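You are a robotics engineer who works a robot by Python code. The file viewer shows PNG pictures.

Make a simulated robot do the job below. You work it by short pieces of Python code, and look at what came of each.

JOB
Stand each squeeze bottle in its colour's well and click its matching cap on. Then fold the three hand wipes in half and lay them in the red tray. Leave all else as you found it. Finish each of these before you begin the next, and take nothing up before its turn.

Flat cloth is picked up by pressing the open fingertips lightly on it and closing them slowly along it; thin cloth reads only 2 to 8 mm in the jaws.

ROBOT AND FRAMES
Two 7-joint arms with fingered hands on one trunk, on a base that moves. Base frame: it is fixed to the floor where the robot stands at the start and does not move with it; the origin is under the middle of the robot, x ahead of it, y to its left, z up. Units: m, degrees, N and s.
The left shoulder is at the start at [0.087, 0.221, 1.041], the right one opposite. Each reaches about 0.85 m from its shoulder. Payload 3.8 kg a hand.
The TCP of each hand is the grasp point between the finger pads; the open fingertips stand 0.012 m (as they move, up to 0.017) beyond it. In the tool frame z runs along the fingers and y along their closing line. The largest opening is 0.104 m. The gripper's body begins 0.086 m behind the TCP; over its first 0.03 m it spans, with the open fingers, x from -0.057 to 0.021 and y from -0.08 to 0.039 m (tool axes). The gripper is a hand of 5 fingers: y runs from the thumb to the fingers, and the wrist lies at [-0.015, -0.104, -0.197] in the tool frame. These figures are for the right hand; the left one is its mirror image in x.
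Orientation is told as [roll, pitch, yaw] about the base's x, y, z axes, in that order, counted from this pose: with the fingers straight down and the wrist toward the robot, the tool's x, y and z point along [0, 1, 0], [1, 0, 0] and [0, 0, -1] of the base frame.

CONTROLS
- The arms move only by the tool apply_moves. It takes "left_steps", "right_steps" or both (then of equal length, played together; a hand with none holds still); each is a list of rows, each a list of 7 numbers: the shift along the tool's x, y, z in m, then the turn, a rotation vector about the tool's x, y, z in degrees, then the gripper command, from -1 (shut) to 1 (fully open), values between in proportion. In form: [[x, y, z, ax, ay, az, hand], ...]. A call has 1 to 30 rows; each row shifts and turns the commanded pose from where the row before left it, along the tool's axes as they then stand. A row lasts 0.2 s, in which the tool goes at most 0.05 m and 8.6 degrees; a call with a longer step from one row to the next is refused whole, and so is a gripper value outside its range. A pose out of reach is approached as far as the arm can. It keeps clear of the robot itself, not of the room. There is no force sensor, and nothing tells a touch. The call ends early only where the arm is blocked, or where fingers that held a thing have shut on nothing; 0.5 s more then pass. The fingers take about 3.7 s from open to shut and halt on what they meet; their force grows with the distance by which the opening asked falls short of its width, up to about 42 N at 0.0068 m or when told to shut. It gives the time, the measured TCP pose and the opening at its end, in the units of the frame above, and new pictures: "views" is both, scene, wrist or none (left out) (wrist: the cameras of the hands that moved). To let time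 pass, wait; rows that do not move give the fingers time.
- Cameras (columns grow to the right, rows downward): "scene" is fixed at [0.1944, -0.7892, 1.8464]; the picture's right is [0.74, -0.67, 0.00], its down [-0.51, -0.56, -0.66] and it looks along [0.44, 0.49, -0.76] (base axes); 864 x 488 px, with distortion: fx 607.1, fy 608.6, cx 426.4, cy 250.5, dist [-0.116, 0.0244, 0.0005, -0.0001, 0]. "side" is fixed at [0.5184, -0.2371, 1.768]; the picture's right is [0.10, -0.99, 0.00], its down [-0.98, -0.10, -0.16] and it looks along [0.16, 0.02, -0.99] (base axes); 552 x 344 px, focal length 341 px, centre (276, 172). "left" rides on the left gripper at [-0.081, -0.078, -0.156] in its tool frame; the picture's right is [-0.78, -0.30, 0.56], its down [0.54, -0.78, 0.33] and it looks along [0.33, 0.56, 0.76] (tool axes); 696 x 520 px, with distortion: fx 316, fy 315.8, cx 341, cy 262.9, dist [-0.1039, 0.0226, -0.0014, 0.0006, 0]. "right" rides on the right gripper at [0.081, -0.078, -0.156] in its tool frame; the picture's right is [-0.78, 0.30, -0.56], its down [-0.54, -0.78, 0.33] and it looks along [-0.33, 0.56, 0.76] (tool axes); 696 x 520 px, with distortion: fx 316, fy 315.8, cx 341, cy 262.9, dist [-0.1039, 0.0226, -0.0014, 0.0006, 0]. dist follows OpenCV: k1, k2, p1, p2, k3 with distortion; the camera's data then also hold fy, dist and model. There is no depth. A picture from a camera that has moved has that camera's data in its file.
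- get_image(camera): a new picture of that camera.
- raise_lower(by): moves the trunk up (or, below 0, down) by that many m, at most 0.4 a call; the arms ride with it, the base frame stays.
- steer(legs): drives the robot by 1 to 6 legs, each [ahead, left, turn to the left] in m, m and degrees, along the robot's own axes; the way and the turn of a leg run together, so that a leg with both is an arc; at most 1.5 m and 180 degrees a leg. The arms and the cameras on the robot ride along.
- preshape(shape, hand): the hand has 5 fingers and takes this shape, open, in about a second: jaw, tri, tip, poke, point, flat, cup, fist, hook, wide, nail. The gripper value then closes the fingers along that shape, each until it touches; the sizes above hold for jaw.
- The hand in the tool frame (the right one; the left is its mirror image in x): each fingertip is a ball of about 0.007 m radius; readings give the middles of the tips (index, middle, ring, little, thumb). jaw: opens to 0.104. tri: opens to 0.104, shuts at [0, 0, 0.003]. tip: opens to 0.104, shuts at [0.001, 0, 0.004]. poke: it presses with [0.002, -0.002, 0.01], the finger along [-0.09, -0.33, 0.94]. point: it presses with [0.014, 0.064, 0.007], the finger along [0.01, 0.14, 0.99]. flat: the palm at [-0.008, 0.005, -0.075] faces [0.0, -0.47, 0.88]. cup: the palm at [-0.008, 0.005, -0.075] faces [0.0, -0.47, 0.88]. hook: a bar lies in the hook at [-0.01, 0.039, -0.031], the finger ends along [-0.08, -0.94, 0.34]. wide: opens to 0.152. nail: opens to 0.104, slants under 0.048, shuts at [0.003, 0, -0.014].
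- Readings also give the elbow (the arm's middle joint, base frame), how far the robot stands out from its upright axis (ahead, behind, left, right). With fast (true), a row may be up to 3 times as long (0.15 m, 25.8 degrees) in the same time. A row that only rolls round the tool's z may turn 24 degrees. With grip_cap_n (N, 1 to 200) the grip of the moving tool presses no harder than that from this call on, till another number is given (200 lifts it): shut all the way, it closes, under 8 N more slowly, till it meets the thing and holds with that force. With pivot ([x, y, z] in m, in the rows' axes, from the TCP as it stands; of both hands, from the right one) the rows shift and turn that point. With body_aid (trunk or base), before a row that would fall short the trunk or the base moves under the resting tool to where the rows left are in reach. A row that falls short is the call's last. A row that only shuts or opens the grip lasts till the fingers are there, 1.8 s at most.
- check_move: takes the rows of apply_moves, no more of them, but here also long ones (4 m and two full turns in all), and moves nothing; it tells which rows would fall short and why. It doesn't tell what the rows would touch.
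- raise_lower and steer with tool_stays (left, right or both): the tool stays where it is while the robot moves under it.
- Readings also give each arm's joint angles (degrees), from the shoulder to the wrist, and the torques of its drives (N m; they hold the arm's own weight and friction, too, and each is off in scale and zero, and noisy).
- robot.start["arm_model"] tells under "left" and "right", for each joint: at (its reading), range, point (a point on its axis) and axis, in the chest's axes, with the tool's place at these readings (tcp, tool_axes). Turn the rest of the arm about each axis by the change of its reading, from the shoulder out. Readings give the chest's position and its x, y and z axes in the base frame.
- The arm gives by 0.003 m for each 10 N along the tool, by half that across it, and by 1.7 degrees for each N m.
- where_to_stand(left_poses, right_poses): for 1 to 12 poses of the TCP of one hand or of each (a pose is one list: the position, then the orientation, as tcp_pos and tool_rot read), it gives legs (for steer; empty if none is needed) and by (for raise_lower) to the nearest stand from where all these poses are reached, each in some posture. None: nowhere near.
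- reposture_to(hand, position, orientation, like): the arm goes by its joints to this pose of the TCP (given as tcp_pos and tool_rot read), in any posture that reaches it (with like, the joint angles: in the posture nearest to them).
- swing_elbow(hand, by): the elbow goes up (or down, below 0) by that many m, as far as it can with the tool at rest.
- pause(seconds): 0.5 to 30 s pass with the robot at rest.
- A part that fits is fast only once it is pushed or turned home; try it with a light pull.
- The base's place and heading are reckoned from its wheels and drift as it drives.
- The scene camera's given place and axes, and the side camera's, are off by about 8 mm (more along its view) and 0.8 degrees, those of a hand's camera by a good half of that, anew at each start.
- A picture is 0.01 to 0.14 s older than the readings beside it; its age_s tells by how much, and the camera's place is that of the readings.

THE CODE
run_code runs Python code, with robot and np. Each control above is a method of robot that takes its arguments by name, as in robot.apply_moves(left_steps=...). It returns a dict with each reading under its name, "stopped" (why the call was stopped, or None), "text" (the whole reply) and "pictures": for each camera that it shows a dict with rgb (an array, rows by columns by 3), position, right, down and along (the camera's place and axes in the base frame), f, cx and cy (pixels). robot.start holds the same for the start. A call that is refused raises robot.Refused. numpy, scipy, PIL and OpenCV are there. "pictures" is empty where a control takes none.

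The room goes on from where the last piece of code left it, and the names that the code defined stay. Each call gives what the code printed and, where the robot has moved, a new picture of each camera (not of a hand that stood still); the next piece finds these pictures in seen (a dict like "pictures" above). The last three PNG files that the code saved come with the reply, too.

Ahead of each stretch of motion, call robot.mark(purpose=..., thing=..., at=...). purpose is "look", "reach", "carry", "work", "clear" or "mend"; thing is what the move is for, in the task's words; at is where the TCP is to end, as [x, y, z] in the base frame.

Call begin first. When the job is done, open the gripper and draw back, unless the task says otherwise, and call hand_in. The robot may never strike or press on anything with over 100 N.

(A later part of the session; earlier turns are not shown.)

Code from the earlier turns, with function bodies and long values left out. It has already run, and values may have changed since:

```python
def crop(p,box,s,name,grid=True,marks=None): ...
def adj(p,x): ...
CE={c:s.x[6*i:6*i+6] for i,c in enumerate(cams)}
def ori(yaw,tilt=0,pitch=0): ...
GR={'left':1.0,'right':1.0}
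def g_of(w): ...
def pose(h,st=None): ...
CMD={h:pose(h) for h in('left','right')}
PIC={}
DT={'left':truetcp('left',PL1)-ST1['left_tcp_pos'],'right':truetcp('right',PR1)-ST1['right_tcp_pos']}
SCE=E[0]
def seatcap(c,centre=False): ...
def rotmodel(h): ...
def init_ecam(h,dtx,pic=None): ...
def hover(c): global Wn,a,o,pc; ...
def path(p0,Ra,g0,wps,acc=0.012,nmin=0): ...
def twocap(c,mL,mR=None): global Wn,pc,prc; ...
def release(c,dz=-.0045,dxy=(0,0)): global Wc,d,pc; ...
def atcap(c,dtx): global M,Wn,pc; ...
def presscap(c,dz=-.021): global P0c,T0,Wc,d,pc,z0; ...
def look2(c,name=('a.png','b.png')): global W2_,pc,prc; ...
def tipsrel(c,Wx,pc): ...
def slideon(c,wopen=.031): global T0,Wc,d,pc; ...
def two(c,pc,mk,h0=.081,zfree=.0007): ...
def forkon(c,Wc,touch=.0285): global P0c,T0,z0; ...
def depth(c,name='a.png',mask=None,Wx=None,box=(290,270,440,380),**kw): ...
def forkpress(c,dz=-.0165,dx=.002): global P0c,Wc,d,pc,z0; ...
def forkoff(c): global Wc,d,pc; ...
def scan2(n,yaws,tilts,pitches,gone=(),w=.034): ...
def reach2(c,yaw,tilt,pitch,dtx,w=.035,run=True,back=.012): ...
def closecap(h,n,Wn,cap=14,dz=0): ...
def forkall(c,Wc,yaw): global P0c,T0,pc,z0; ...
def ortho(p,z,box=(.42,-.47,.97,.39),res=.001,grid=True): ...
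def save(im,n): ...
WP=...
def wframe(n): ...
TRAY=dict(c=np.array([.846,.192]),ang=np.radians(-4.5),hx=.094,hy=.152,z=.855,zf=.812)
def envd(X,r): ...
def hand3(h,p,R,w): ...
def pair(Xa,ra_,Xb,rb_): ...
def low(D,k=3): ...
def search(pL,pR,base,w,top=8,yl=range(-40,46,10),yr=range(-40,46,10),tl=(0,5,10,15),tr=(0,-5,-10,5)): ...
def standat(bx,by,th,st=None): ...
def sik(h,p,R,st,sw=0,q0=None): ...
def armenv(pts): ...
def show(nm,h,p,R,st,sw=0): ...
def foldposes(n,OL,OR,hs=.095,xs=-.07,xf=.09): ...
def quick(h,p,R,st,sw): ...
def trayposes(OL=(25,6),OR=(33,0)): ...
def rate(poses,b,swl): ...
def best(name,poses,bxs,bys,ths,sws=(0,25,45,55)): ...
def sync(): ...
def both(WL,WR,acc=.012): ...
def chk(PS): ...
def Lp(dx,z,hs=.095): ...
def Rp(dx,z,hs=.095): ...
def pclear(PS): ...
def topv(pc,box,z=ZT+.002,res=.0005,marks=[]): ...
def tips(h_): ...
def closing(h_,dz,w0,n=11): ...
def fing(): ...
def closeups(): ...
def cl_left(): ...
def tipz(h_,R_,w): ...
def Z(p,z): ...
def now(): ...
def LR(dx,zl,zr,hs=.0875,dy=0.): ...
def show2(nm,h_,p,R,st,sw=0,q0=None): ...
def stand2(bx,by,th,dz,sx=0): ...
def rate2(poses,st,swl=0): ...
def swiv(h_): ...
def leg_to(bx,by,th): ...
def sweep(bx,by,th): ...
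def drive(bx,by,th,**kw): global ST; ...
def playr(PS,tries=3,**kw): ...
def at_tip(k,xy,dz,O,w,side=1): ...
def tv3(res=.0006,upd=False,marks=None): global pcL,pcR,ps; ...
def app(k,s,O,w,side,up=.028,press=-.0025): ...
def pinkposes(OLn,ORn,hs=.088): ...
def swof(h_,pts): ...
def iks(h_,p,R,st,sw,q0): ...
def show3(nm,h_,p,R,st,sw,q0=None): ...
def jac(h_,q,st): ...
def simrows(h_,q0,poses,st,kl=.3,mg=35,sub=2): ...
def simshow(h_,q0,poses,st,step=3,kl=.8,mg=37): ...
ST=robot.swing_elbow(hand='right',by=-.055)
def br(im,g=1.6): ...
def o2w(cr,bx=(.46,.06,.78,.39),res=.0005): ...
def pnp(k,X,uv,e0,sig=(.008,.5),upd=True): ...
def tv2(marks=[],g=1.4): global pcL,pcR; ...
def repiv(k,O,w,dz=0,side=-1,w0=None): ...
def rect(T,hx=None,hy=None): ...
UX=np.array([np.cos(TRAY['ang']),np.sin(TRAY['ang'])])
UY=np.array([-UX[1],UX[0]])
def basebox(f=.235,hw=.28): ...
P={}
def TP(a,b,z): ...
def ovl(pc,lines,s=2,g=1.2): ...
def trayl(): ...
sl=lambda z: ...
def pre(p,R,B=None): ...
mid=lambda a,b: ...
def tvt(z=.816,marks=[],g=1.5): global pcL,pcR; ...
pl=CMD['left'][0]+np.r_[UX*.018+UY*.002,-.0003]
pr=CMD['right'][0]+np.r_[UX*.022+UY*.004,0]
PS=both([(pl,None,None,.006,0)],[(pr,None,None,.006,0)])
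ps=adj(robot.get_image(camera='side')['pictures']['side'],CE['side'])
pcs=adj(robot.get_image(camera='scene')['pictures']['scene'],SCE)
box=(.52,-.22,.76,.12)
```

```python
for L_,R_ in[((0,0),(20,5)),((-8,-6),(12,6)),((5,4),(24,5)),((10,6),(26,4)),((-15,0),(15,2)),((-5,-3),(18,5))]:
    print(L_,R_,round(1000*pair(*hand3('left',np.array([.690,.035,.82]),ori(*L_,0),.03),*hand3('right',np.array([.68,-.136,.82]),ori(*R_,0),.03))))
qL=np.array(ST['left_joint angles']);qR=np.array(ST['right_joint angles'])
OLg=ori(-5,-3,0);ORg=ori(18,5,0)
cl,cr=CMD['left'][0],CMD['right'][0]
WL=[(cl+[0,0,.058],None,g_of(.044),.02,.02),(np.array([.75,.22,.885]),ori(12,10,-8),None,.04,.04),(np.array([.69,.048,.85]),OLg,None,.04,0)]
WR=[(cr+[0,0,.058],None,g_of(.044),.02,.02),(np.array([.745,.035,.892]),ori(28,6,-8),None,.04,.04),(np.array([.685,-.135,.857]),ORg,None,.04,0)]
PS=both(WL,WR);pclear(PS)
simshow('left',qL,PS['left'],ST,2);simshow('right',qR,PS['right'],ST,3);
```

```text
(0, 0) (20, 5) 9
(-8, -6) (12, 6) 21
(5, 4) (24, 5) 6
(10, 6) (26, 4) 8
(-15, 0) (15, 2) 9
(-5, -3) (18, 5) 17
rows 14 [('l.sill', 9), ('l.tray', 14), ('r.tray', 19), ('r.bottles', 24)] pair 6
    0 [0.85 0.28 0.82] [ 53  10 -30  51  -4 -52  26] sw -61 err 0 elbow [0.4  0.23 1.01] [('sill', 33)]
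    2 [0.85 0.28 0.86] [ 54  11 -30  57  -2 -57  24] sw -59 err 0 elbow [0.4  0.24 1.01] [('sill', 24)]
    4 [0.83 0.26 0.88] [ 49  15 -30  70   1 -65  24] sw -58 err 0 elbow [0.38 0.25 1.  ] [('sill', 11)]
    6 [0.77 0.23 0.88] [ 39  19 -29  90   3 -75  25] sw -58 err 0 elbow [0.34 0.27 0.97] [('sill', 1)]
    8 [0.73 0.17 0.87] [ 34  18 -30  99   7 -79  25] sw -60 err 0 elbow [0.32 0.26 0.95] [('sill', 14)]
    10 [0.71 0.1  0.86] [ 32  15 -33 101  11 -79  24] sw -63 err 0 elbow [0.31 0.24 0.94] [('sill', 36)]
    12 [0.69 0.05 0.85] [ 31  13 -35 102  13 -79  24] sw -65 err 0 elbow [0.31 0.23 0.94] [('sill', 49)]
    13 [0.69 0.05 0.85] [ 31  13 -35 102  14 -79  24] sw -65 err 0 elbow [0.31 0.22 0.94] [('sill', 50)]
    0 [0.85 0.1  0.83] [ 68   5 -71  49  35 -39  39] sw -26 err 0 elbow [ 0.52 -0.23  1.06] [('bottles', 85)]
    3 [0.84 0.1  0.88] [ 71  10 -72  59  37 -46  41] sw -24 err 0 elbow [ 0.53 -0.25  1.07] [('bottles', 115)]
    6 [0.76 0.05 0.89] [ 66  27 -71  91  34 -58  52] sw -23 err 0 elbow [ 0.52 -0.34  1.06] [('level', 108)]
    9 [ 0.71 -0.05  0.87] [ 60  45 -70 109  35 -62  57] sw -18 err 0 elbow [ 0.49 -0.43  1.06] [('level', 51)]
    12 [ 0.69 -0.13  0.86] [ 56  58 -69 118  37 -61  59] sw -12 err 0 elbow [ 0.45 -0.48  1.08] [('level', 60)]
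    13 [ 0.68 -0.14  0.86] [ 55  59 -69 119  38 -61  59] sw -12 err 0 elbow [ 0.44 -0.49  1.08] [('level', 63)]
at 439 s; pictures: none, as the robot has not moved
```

```python
cl,cr=CMD['left'][0],CMD['right'][0]
WL=[(cl+[0,0,.012],None,g_of(.046),.012,.01),(cl+[0,-.016,.062],ori(14,13,-8),None,.025,0)]
WR=[(cr+[0,0,.012],None,g_of(.046),.012,.01),(cr+[0,-.024,.062],ori(28,7,-8),None,.025,0)]
PS=both(WL,WR);m=pclear(PS)
QL=simshow('left',qL,PS['left'],ST,3)
if m>.004:
    robot.mark(purpose='clear',thing='pink hand wipe',at=[float(x) for x in WL[-1][0]])
    playr(PS);print(swiv('left'),ST['left_width'],ST['right_width'])
    box=(.73,.02,.96,.36);tvt(marks=[rect(TRAY)])
    x_,y_,t_=ST['robot x, y, heading'];BG=(x_-.148*np.cos(np.radians(t_)),y_-.148*np.sin(np.radians(t_)),t_);print(BG);sweep(*BG)
```

```text
rows 5 [('l.sill', 17), ('r.tray', 18), ('l.tray', 39), ('r.wall', 56)] pair 7
    0 [0.85 0.28 0.82] [ 53  10 -30  51  -4 -52  25] sw -61 err 0 elbow [0.4  0.23 1.01] [('sill', 33)]
    3 [0.85 0.27 0.87] [ 56  11 -31  57   2 -61  22] sw -59 err 0 elbow [0.41 0.24 1.02] [('sill', 27)]
    4 [0.85 0.26 0.88] [ 57  11 -31  57   3 -62  21] sw -59 err 0 elbow [0.41 0.24 1.02] [('sill', 26)]
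left tcp [0.8544, 0.2634, 0.8762] [13.3, -7.7, 12.1] w 0.0448 elbow [0.4141, 0.2269, 1.024] q [56.6, 8.9, -29.1, 55.8, 0.2, -62.1, 20.4] lag [-0.3  0.2 -0.1] chest [0.1777, -0.0651, 1.1918] t 440.1
right tcp [0.8494, 0.0787, 0.8839] [6.8, -8.0, 26.9] w 0.0459 elbow [0.536, -0.2669, 1.0742] q [70.8, 12.2, -68.7, 58.3, 44.3, -46.8, 34.6] lag [ 0.   0.1 -0.6] chest [0.1777, -0.0651, 1.1918] t 440.1
(-61.6, [('sill', 34), ('lwall', 88)]) 0.0448 0.0459
(np.float64(0.04301917684974574), np.float64(-0.10123973131572862), 11.0)
left [0.713 0.231 0.875] elbow [0.267 0.2   1.024]
right [0.708 0.046 0.881] elbow [ 0.39  -0.293  1.075]
[('r.tray', 19), ('l.tray', 20), ('l.sill', 22), ('larm.sill', 34)]
at 440 s; pictures: scene, right, left, side, t1.png
```

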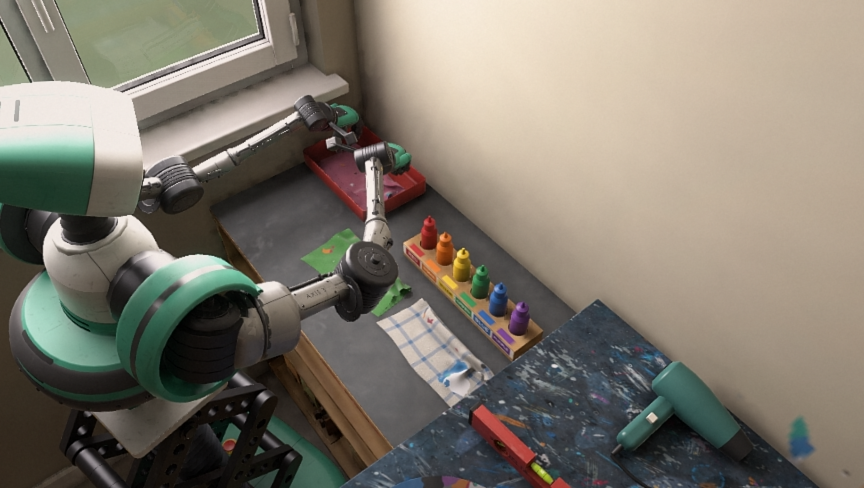

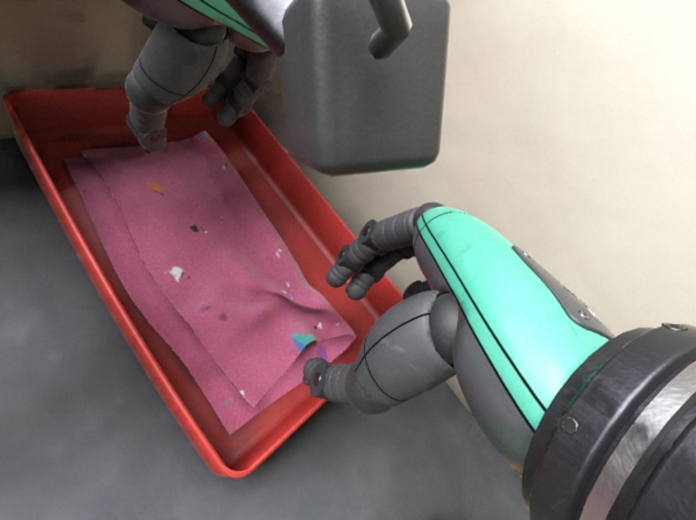

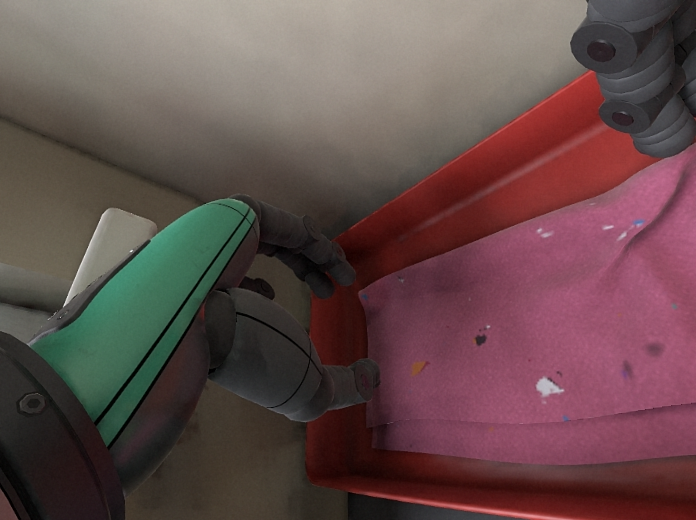

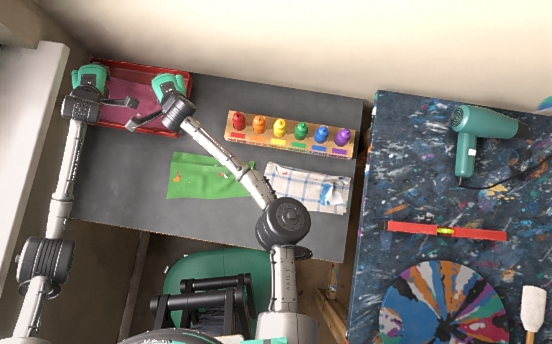

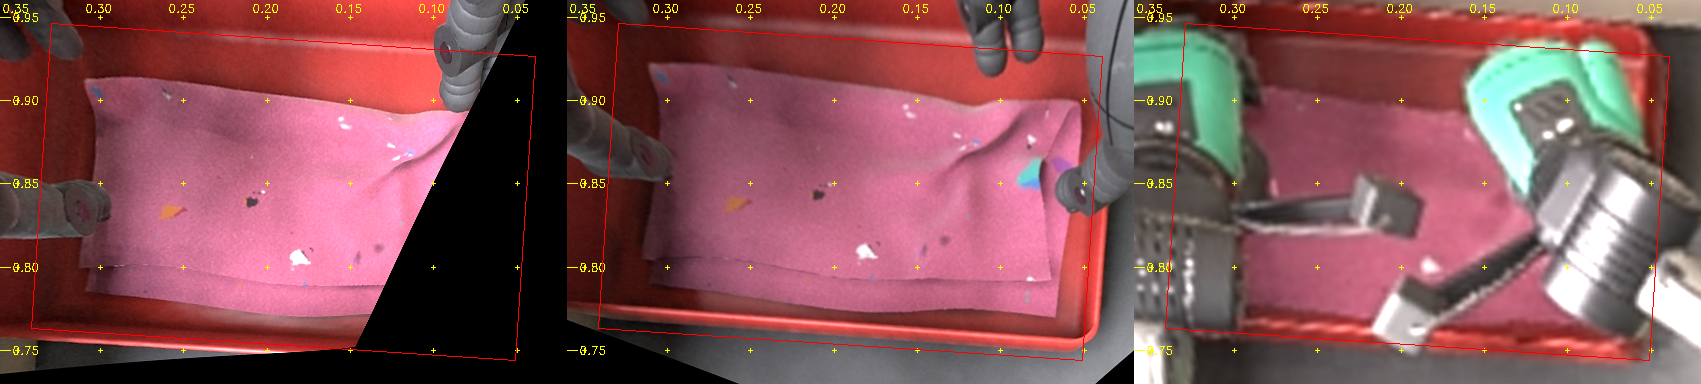

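```python
robot.mark(purpose='reach',thing='green hand wipe',at=[0.69,0.035,0.85])
drive(*BG);print(swiv('left'))
qL=np.array(ST['left_joint angles']);qR=np.array(ST['right_joint angles'])
OLg=ori(-5,-3,0);ORg=ori(18,5,0)
WL=[(np.array([.685,.048,.846]),OLg,g_of(.044),.04,0)]
WR=[(np.array([.682,-.135,.856]),ORg,g_of(.034),.04,0)]
PS=both(WL,WR);m=pclear(PS)
simshow('left',qL,PS['left'],ST,2);simshow('right',qR,PS['right'],ST,3);
```

```text
leg [-0.148  0.     0.   ]
None [0.0399, -0.1035, 11.0]
left tcp [0.7112, 0.2361, 0.8755] [13.2, -7.7, 12.1] w 0.0448 elbow [0.2691, 0.2, 1.023] q [56.3, 9.1, -29.0, 56.4, 0.2, -62.3, 20.4] lag [0. 0. 0.] chest [0.0357, -0.0916, 1.1921] t 442.0
right tcp [0.7062, 0.0511, 0.8836] [6.8, -8.0, 26.8] w 0.0459 elbow [0.3919, -0.2962, 1.074] q [70.7, 12.5, -68.7, 58.8, 44.0, -46.9, 34.8] lag [0. 0. 0.] chest [0.0357, -0.0916, 1.1921] t 442.0
(-61.7, [('sill', 68), ('lwall', 123)])
rows 8 [('l.tray', 19), ('r.tray', 32), ('r.rack', 35), ('r.bottles', 40)] pair 8
    0 [0.71 0.23 0.87] [ 55  10 -29  59   2 -63  20] sw -61 err 0 elbow [0.26 0.21 1.02] [('sill', 63)]
    2 [0.7  0.18 0.87] [ 54   9 -31  62   8 -64  19] sw -61 err 0 elbow [0.26 0.2  1.01] [('sill', 71)]
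    4 [0.69 0.1  0.85] [ 53   6 -33  63  15 -65  16] sw -62 err 0 elbow [0.26 0.18 1.01] [('sill', 87)]
    6 [0.69 0.06 0.85] [ 54   4 -36  61  22 -64  16] sw -60 err 0 elbow [0.27 0.17 1.01] [('sill', 96)]
    7 [0.68 0.05 0.85] [ 54   5 -38  61  24 -63  16] sw -59 err 0 elbow [0.27 0.18 1.01] [('sill', 95)]
    0 [0.71 0.04 0.88] [ 71  14 -69  61  43 -48  37] sw -25 err 0 elbow [ 0.39 -0.3   1.07] [('hi', 153)]
    3 [ 0.69 -0.04  0.87] [ 67  27 -68  75  44 -53  40] sw -22 err 0 elbow [ 0.38 -0.37  1.07] [('hi', 108)]
    6 [ 0.68 -0.13  0.86] [ 64  39 -67  83  47 -56  40] sw -19 err 0 elbow [ 0.36 -0.43  1.07] [('hi', 93)]
    7 [ 0.68 -0.14  0.86] [ 64  40 -67  84  48 -56  40] sw -18 err 0 elbow [ 0.36 -0.43  1.07] [('hi', 93)]
at 442 s; pictures: scene, right, left, side
```

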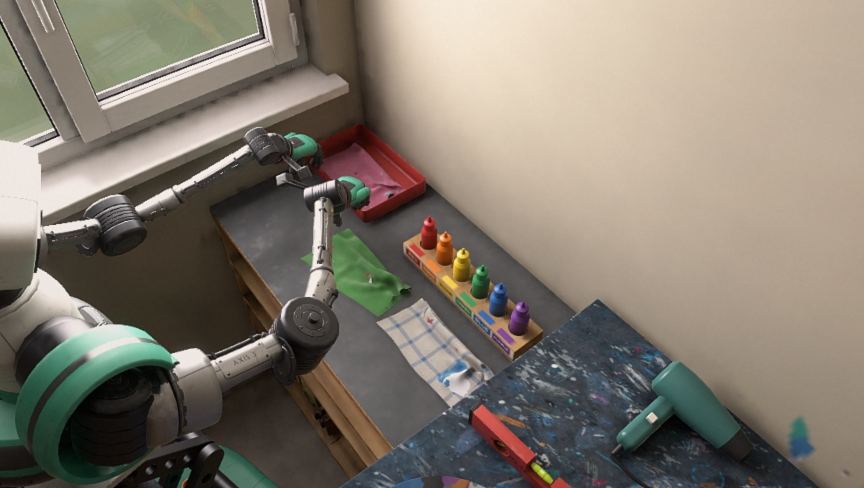

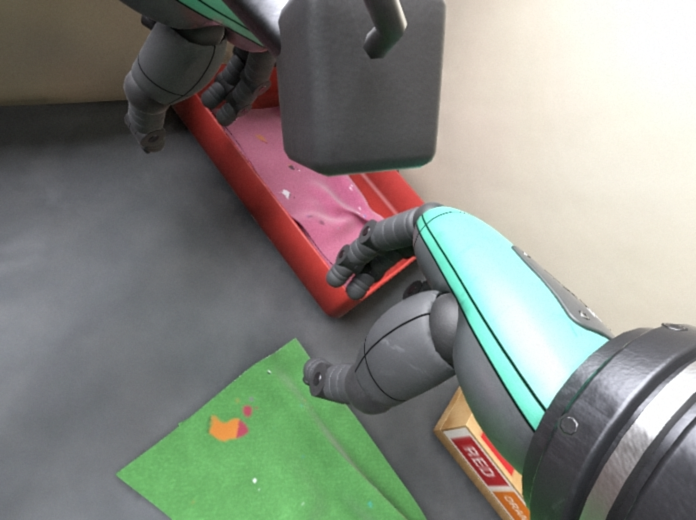

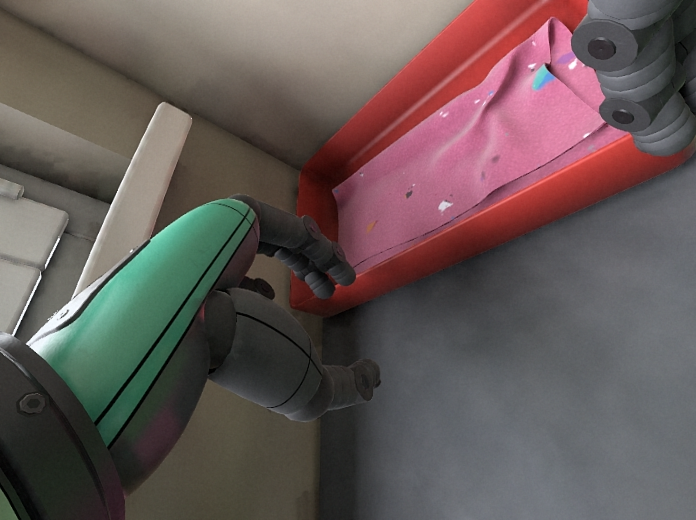

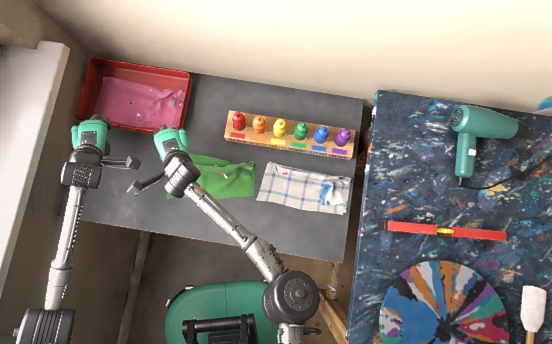

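```python
playr(PS);print(swiv('left'))
box=(.54,-.22,.76,.11)
tv3(res=.0005,upd=True,marks=[])
print(DT)
```

```text
left tcp [0.6853, 0.0475, 0.8461] [-2.9, -0.2, -5.1] w 0.0437 elbow [0.2689, 0.151, 1.008] q [53.0, -0.2, -30.9, 58.4, 17.6, -63.8, 12.1] lag [ 0.3 -0.5  0.1] chest [0.0358, -0.0921, 1.192] t 444.1
right tcp [0.6818, -0.1351, 0.8558] [5.1, -0.1, 18.3] w 0.0348 elbow [0.36, -0.4339, 1.068] q [63.3, 39.8, -66.0, 82.3, 48.9, -54.6, 37.6] lag [-0.2 -0.1 -0.2] chest [0.0358, -0.0921, 1.192] t 444.1
(-67.2, [('sill', 117), ('lwall', 172)])
cam [-2.6 -4.   1.2] [ 0.46 -0.4   0.37] n 105 mad 0.17
true tcp [0.678  0.0401 0.859 ] d told [-7.3 -7.4 12.9] d cmd [-7.  -7.9 13. ]
cam [-6.8  4.7  5.7] [ 0.16  0.79 -0.34] n 132 mad 0.18
true tcp [ 0.6722 -0.1286  0.8593] d told [-9.6  6.5  3.5] d cmd [-9.8  6.4  3.3]
{'left': array([-0.007 , -0.0079,  0.013 ]), 'right': array([-0.0098,  0.0064,  0.0033])}
at 444 s; pictures: scene, right, left, side, t1.png
```

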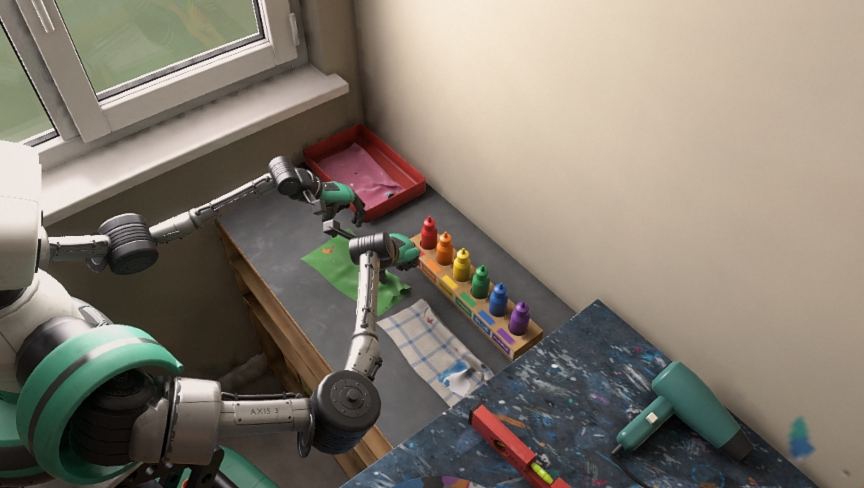

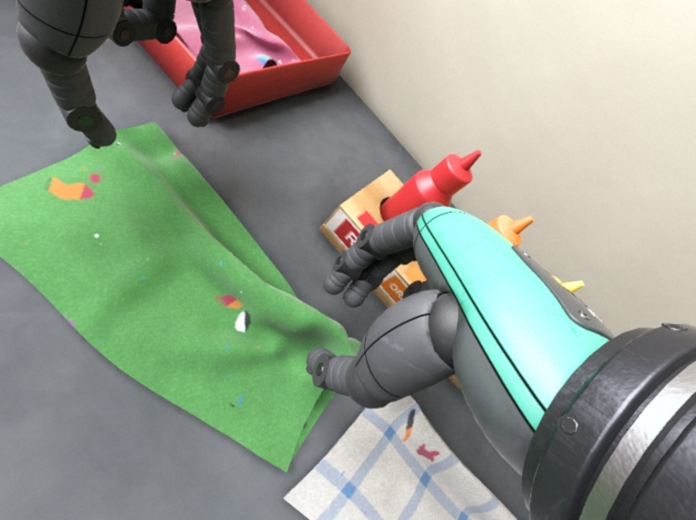

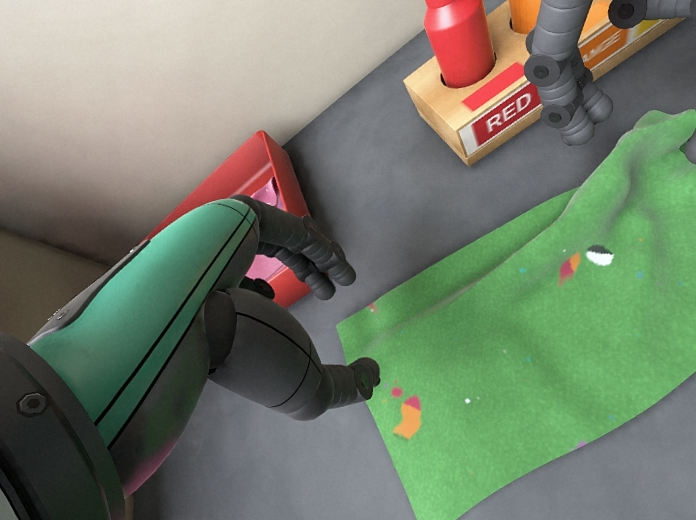

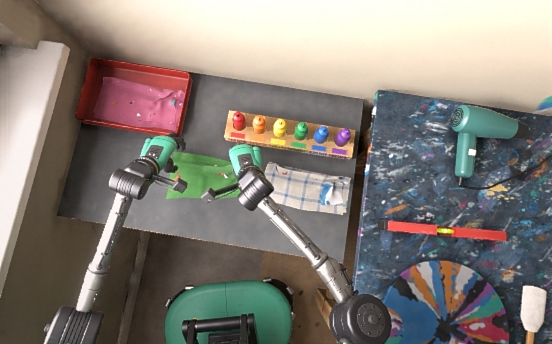

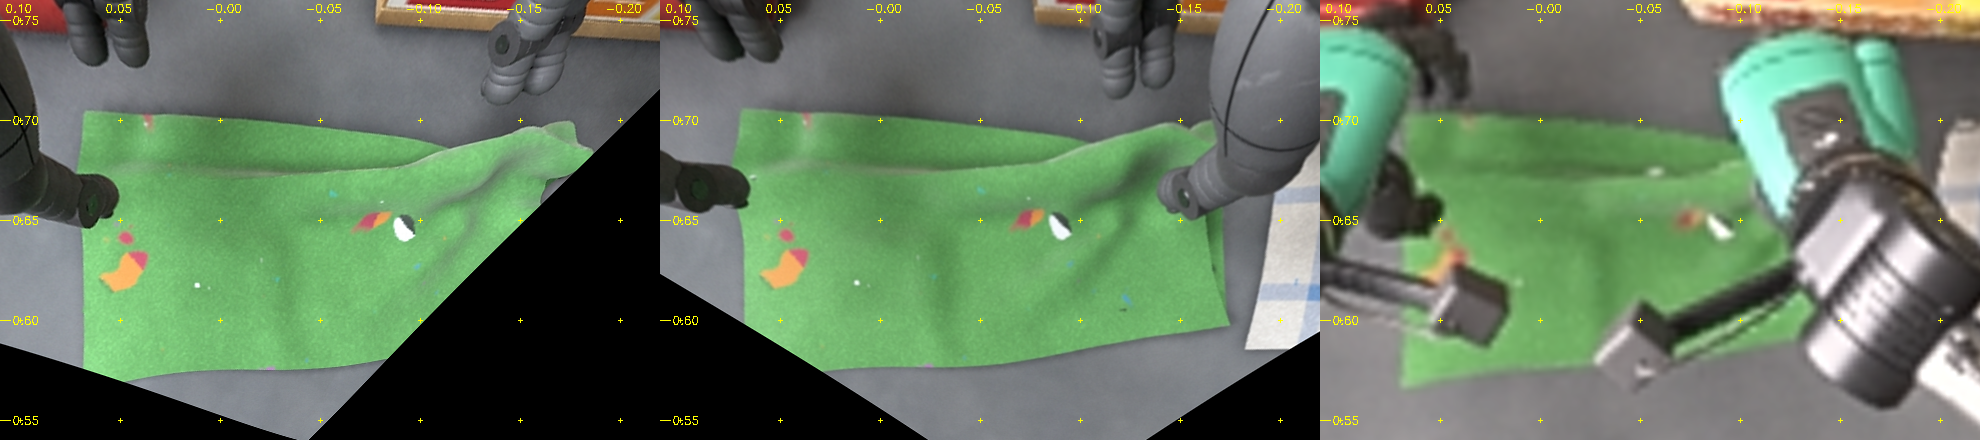

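```python
a=crop(P['scene'],(355,250,425,320),9,'a.png');b=crop(PIC['left'],(560,80,696,216),4.64,'b.png');d_=crop(PIC['right'],(250,270,390,410),4.5,'b.png')
save(np.hstack([br(a,1.3)[:630],b[:630],d_[:630]]),'a.png');save(a,'b.png')
```

```text
at 444 s; pictures: a.png, b.png
```

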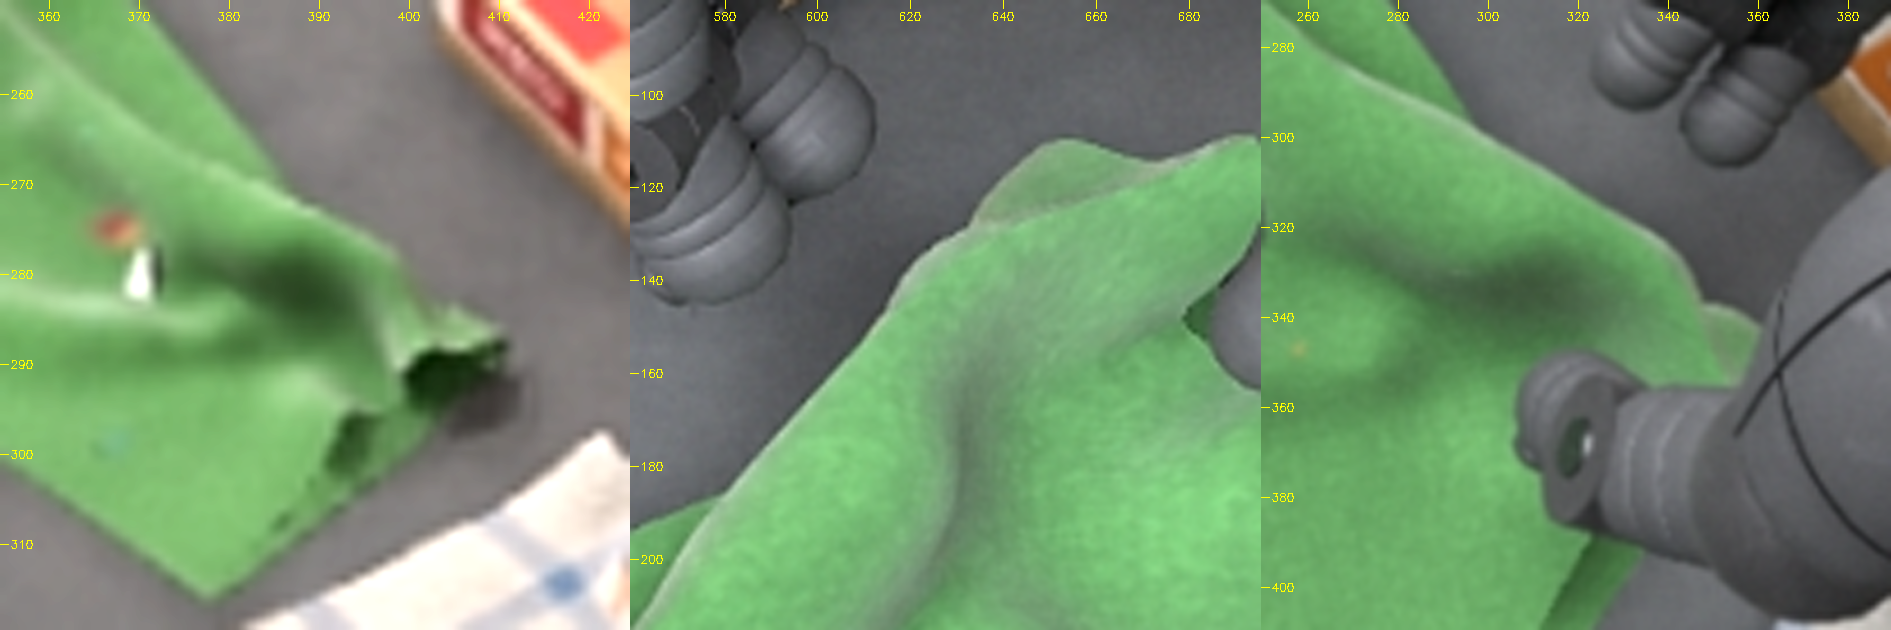

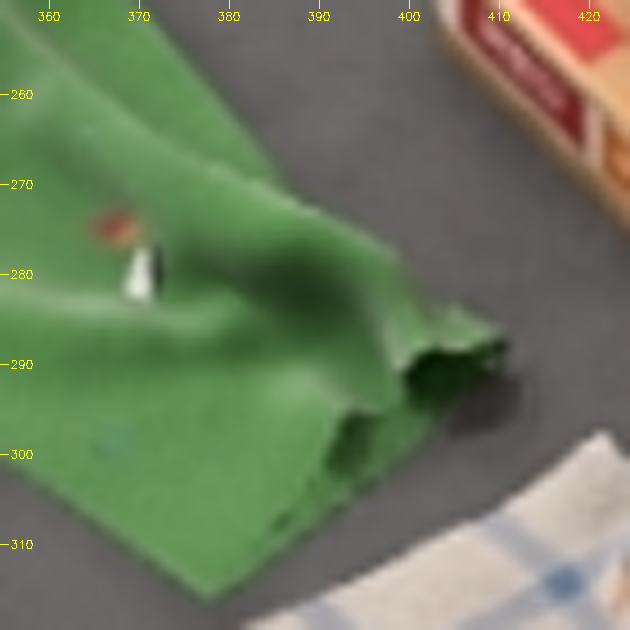

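```python
ZC={'left':.8060,'right':.8138}   # told tip-centre height on one layer
OLg=ori(-6,-4,1.8);ORg=ori(16,6,4)
wl,wr=.044,.027
fl=np.array([.7215,.028]);fr=np.array([.714,-.130])
pl=at_tip('left',fl,-.0019+.0012,OLg,wl,1);pr=at_tip('right',fr,-.0019+.0014,ORg,wr,1)
for h_,p_,O_,w_ in(('left',pl,OLg,wl),('right',pr,ORg,wr)):
    th_=p_+O_@[0,-(w_/2+.007),.003];print(h_,'tcp',(p_+DT[h_]).round(4),'thumb',(th_+DT[h_])[:2].round(4),'dz',round((th_[2]-ZC[h_])*1000,1))
WL=[(pl+[0,0,.014],OLg,g_of(wl),.012,.008),(pl+[0,0,-.0005],None,None,.006,0)]
WR=[(pr+[0,0,.022],ORg,g_of(wr),.012,.008),(pr+[0,0,-.001],None,None,.006,0)]
PS=both(WL,WR);m=pclear(PS)
for L_,R_ in[((16,15),(28,6)),((20,13),(30,8)),((22,12),(33,8)),((20,12),(26,8)),((16,12),(30,12))]:
    print(L_,R_,[round(1000*pair(*hand3('left',TP(.04,.08,.83),ori(*L_,-20),w_),*hand3('right',TP(.04,.08-s_,.83),ori(*R_,-20),w_))) for s_ in(.171,.165) for w_ in(0,.045)])
```

```text
left tcp [0.6928 0.0313 0.823 ] thumb [0.6639 0.0342] dz 1.9
right tcp [ 0.6947 -0.1361  0.8218] thumb [ 0.6748 -0.1416] dz 3.1
rows 7 [('r.rack', -7), ('l.tray', 5), ('r.bottles', 17), ('l.rack', 89)] pair 12
(16, 15) (28, 6) [17, 17, 11, 11]
(20, 13) (30, 8) [20, 20, 14, 14]
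(22, 12) (33, 8) [24, 24, 18, 18]
(20, 12) (26, 8) [13, 13, 7, 7]
(16, 12) (30, 12) [28, 28, 24, 24]
at 444 s; pictures: none, as the robot has not moved
```

```python
ORg=ori(16,7,2);wr=.019
fr=np.array([.6995,-.131]);fl=np.array([.7205,.027])
pl=at_tip('left',fl,-.0019+.0012,OLg,wl,1);pr=at_tip('right',fr,-.0019+.0022,ORg,wr,1)
for h_,p_,O_,w_ in(('left',pl,OLg,wl),('right',pr,ORg,wr)):
    th_=p_+O_@[0,-(w_/2+.007),.003];print(h_,'tcp',(p_+DT[h_]).round(4),'thumb',(th_+DT[h_])[:2].round(4),'dz',round((th_[2]-ZC[h_])*1000,1))
WL=[(pl+[0,0,.014],OLg,g_of(wl),.012,.008),(pl+[0,0,-.0005],None,None,.006,0)]
WR=[(pr+[0,0,.022],ORg,g_of(wr),.012,.008),(pr+[0,0,-.0015],None,None,.006,0)]
PS=both(WL,WR);m=pclear(PS)
if m>.002:
    robot.mark(purpose='reach',thing='green hand wipe',at=[float(x) for x in pl+DT['left']])
    playr(PS)
    for h_ in('left','right'):
        F_=np.array(ST[h_+'_fingertips'])[[0,1,4]];print(h_,(F_*1000).round(1).tolist(),'z-ZC',((F_@pose(h_)[1].T+pose(h_)[0])[:,2]-ZC[h_]).round(4),ST[h_+'_joint torques'])
    closeups()
```

```text
left tcp [0.6918 0.0303 0.823 ] thumb [0.6629 0.0332] dz 1.9
right tcp [ 0.6839 -0.136   0.8218] thumb [ 0.6679 -0.1403] dz 2.2
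rows 7 [('l.tray', 6), ('r.rack', 7), ('r.bottles', 30), ('l.rack', 88)] pair 15
left tcp [0.698, 0.0381, 0.8099] [-3.9, 1.5, -6.1] w 0.0437 elbow [0.2859, 0.14, 1.032] q [58.8, -2.5, -36.5, 42.5, 24.3, -54.8, 10.8] lag [-0.8 -0.1  0.4] chest [0.0355, -0.0922, 1.1925] t 446.3
right tcp [0.6934, -0.143, 0.8179] [7.1, 1.8, 16.3] w 0.0192 elbow [0.3598, -0.42, 1.056] q [61.3, 36.5, -65.9, 73.6, 51.0, -50.4, 34.8] lag [-0.3 -0.6  1. ] chest [0.0355, -0.0922, 1.1925] t 446.3
left [[-8.1, 29.7, 5.5], [9.3, 29.3, 3.8], [-0.7, -29.5, 3.6]] z-ZC [-0.0018 -0.0013  0.0011] [19.49, -3.33, 2.82, 7.15, -0.02, 0.65, -0.09]
right [[8.9, 15.9, 4.2], [-8.9, 16.4, 3.9], [0.3, -17.6, 3.3]] z-ZC [ 0.0005 -0.0014  0.0014] [15.1, 2.29, 6.31, 3.19, -0.01, 0.53, -0.04]
at 446 s; pictures: scene, right, left, side, c1.png
```

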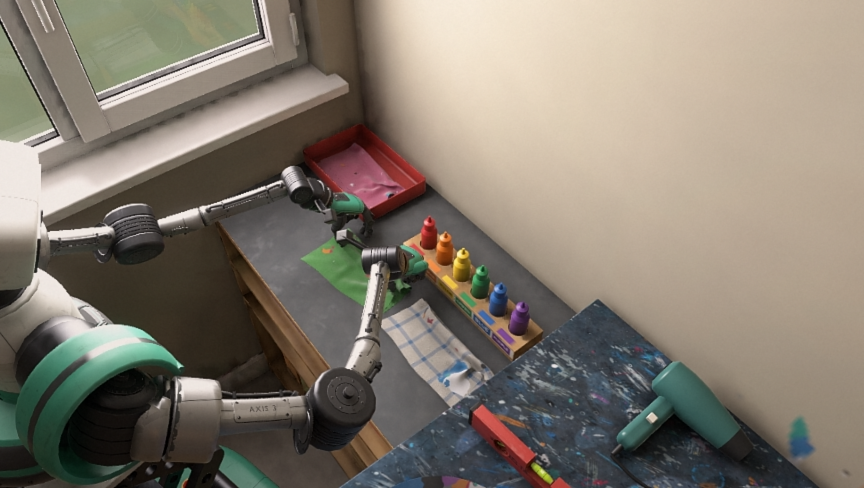

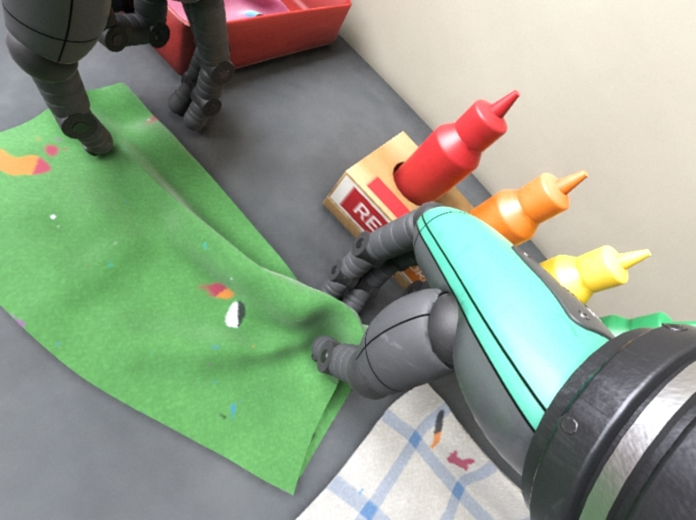

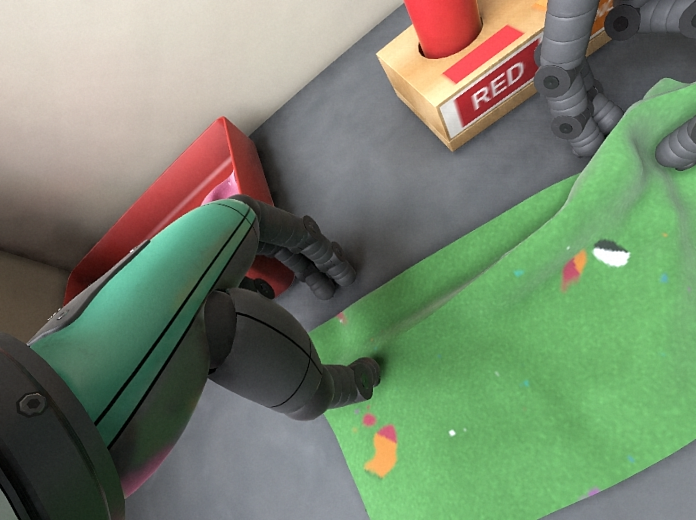

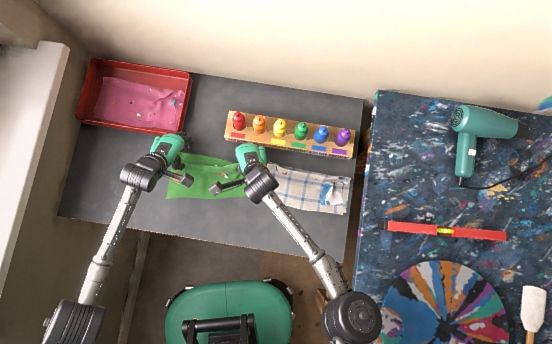

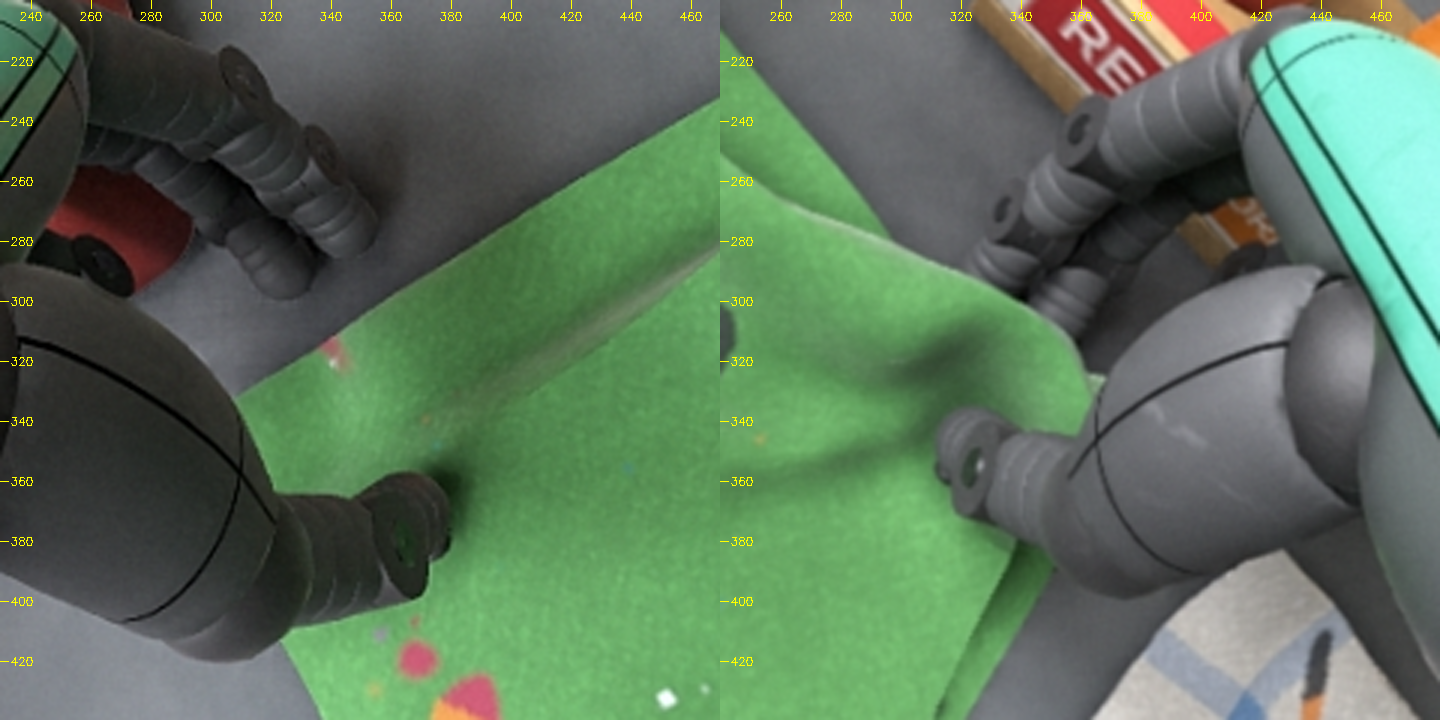

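```python
def rep():
    for h_ in('left','right'):
        F_=np.array(ST[h_+'_fingertips'])[[0,1,4]];print(h_,(F_*1000).round(1).tolist(),'z-ZC',(1000*((F_@pose(h_)[1].T+pose(h_)[0])[:,2]-ZC[h_])).round(1),ST[h_+'_joint torques'])
OLg=ori(-6,-4,-.2)
pl=at_tip('left',fl,-.0019+.0012,OLg,wl,1)+[0,0,-.0015];pr=CMD['right'][0]+[0,0,-.001]
PS={'left':[(pl,OLg,GR['left'])]*2,'right':[(pr,ORg,GR['right'])]*2}
playr(PS);rep();closeups()
```

```text
left tcp [0.6973, 0.0378, 0.8091] [-4.0, -0.1, -6.1] w 0.0437 elbow [0.2812, 0.144, 1.0241] q [57.0, -1.5, -36.6, 45.3, 23.6, -54.0, 11.5] lag [-1.4 -0.4  1.6] chest [0.0351, -0.0924, 1.1926] t 447.2
right tcp [0.6932, -0.1425, 0.8181] [7.1, 1.6, 16.3] w 0.0192 elbow [0.3598, -0.42, 1.056] q [61.3, 36.5, -65.9, 73.6, 50.7, -50.3, 34.9] lag [-0.5 -0.1  2.2] chest [0.0351, -0.0924, 1.1926] t 447.2
left [[-8.1, 29.7, 5.5], [9.3, 29.3, 3.8], [-0.2, -30.5, 2.8]] z-ZC [-1.8 -1.3  0.3] [18.56, -3.2, 2.9, 5.8, -0.12, 0.45, -0.14]
right [[8.9, 15.9, 4.2], [-8.9, 16.4, 3.9], [0.3, -17.6, 3.3]] z-ZC [ 0.8 -1.1  1.6] [13.61, 1.29, 5.25, 2.76, 0.17, 0.18, 0.0]
at 447 s; pictures: scene, side, c1.png
```

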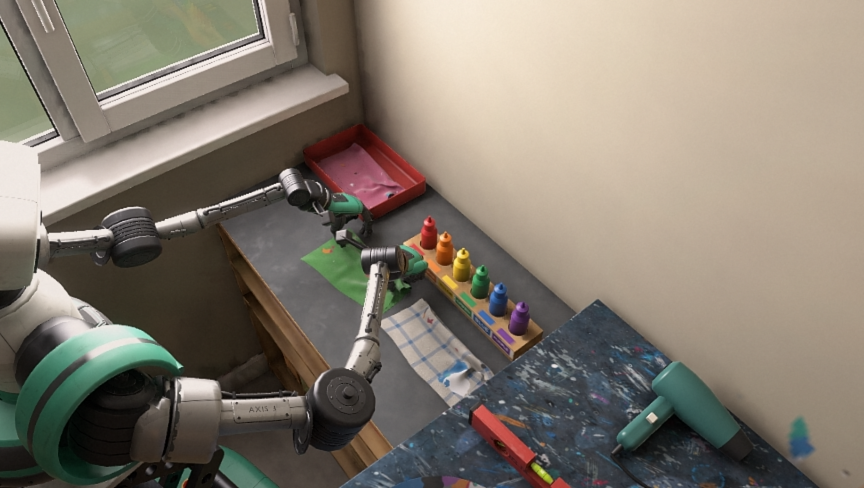

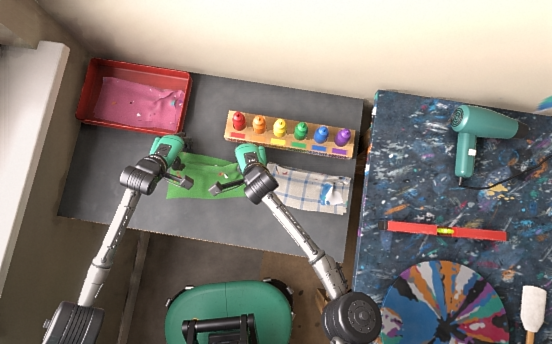

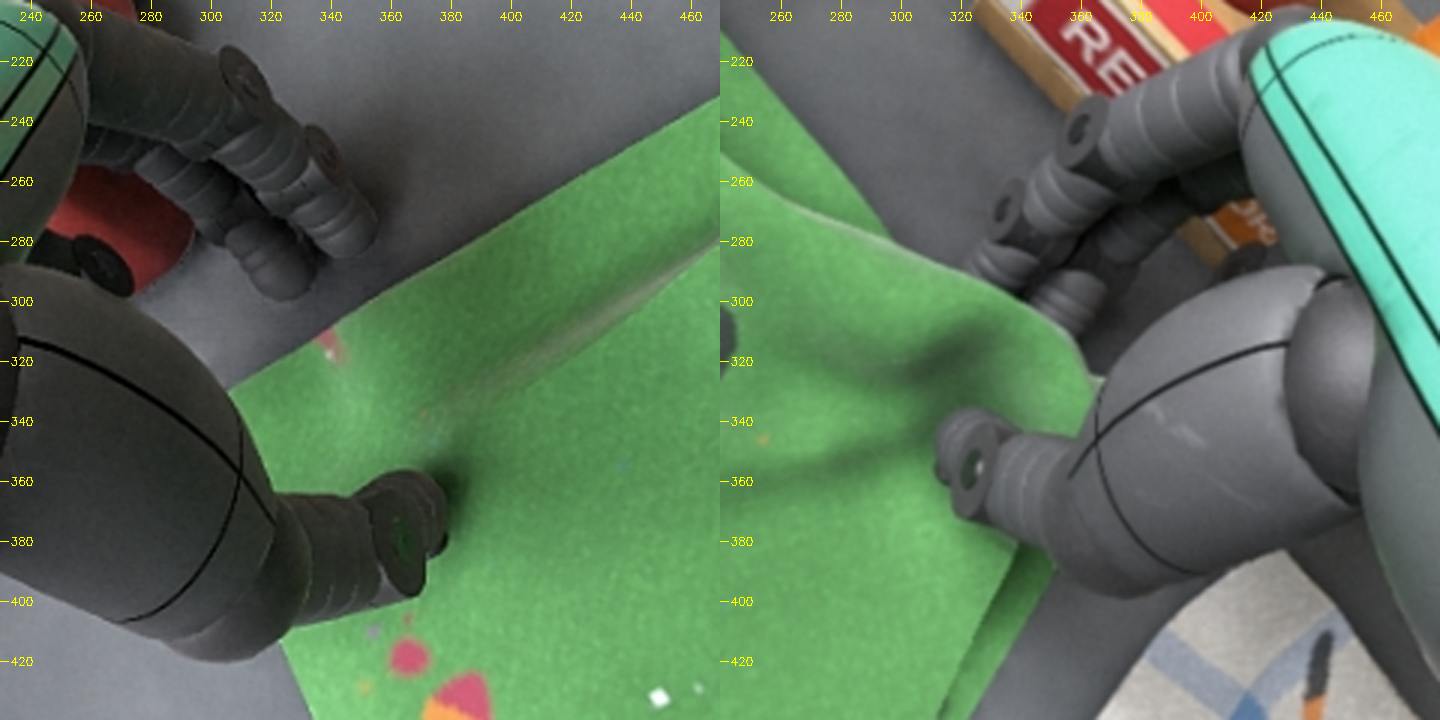

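```python
def closeseq(h_,tot,nmove,n=11,dz=0.):
    p_,R_=CMD[h_];d_=R_[:,1].copy();d_[2]=0;d_/=np.linalg.norm(d_)
    return [(p_+d_*tot*min(1,(i+1)/nmove)+[0,0,dz*min(1,(i+1)/nmove)],R_,-1.) for i in range(n)]
PS={'left':closeseq('left',.006,9,dz=-.0003),'right':closeseq('right',-.010,4,dz=.0003)}
robot.mark(purpose='reach',thing='green hand wipe',at=[float(x) for x in PS['left'][-1][0]+DT['left']])
playr(PS);rep();closeups()
```

```text
left tcp [0.7031, 0.036, 0.8099] [-4.2, -0.2, -6.1] w 0.0 elbow [0.2861, 0.1389, 1.0321] q [58.8, -2.8, -36.3, 41.6, 24.1, -52.5, 10.7] lag [-1.5 -1.5  2.7] chest [0.0348, -0.0922, 1.1923] t 449.9
right tcp [0.6825, -0.1444, 0.8176] [7.1, 1.8, 16.3] w 0.0 elbow [0.3551, -0.4279, 1.055] q [60.3, 38.2, -65.8, 76.9, 49.9, -50.9, 36.6] lag [-1.6  0.8  1.4] chest [0.0348, -0.0922, 1.1923] t 449.9
left [[-9.7, -0.7, 2.4], [9.0, 2.0, 3.7], [2.6, -8.6, 2.3]] z-ZC [ 2.2 -0.4  1.4] [17.96, -1.13, 2.8, 5.32, -0.63, 0.45, -0.25]
right [[10.3, 1.5, 4.3], [-9.2, 1.8, 3.7], [-0.6, -8.6, 3.3]] z-ZC [ 0.8 -1.1  0.7] [14.41, 3.56, 6.06, 1.77, -0.41, 0.06, -0.12]
at 450 s; pictures: scene, right, left, side, c1.png
```

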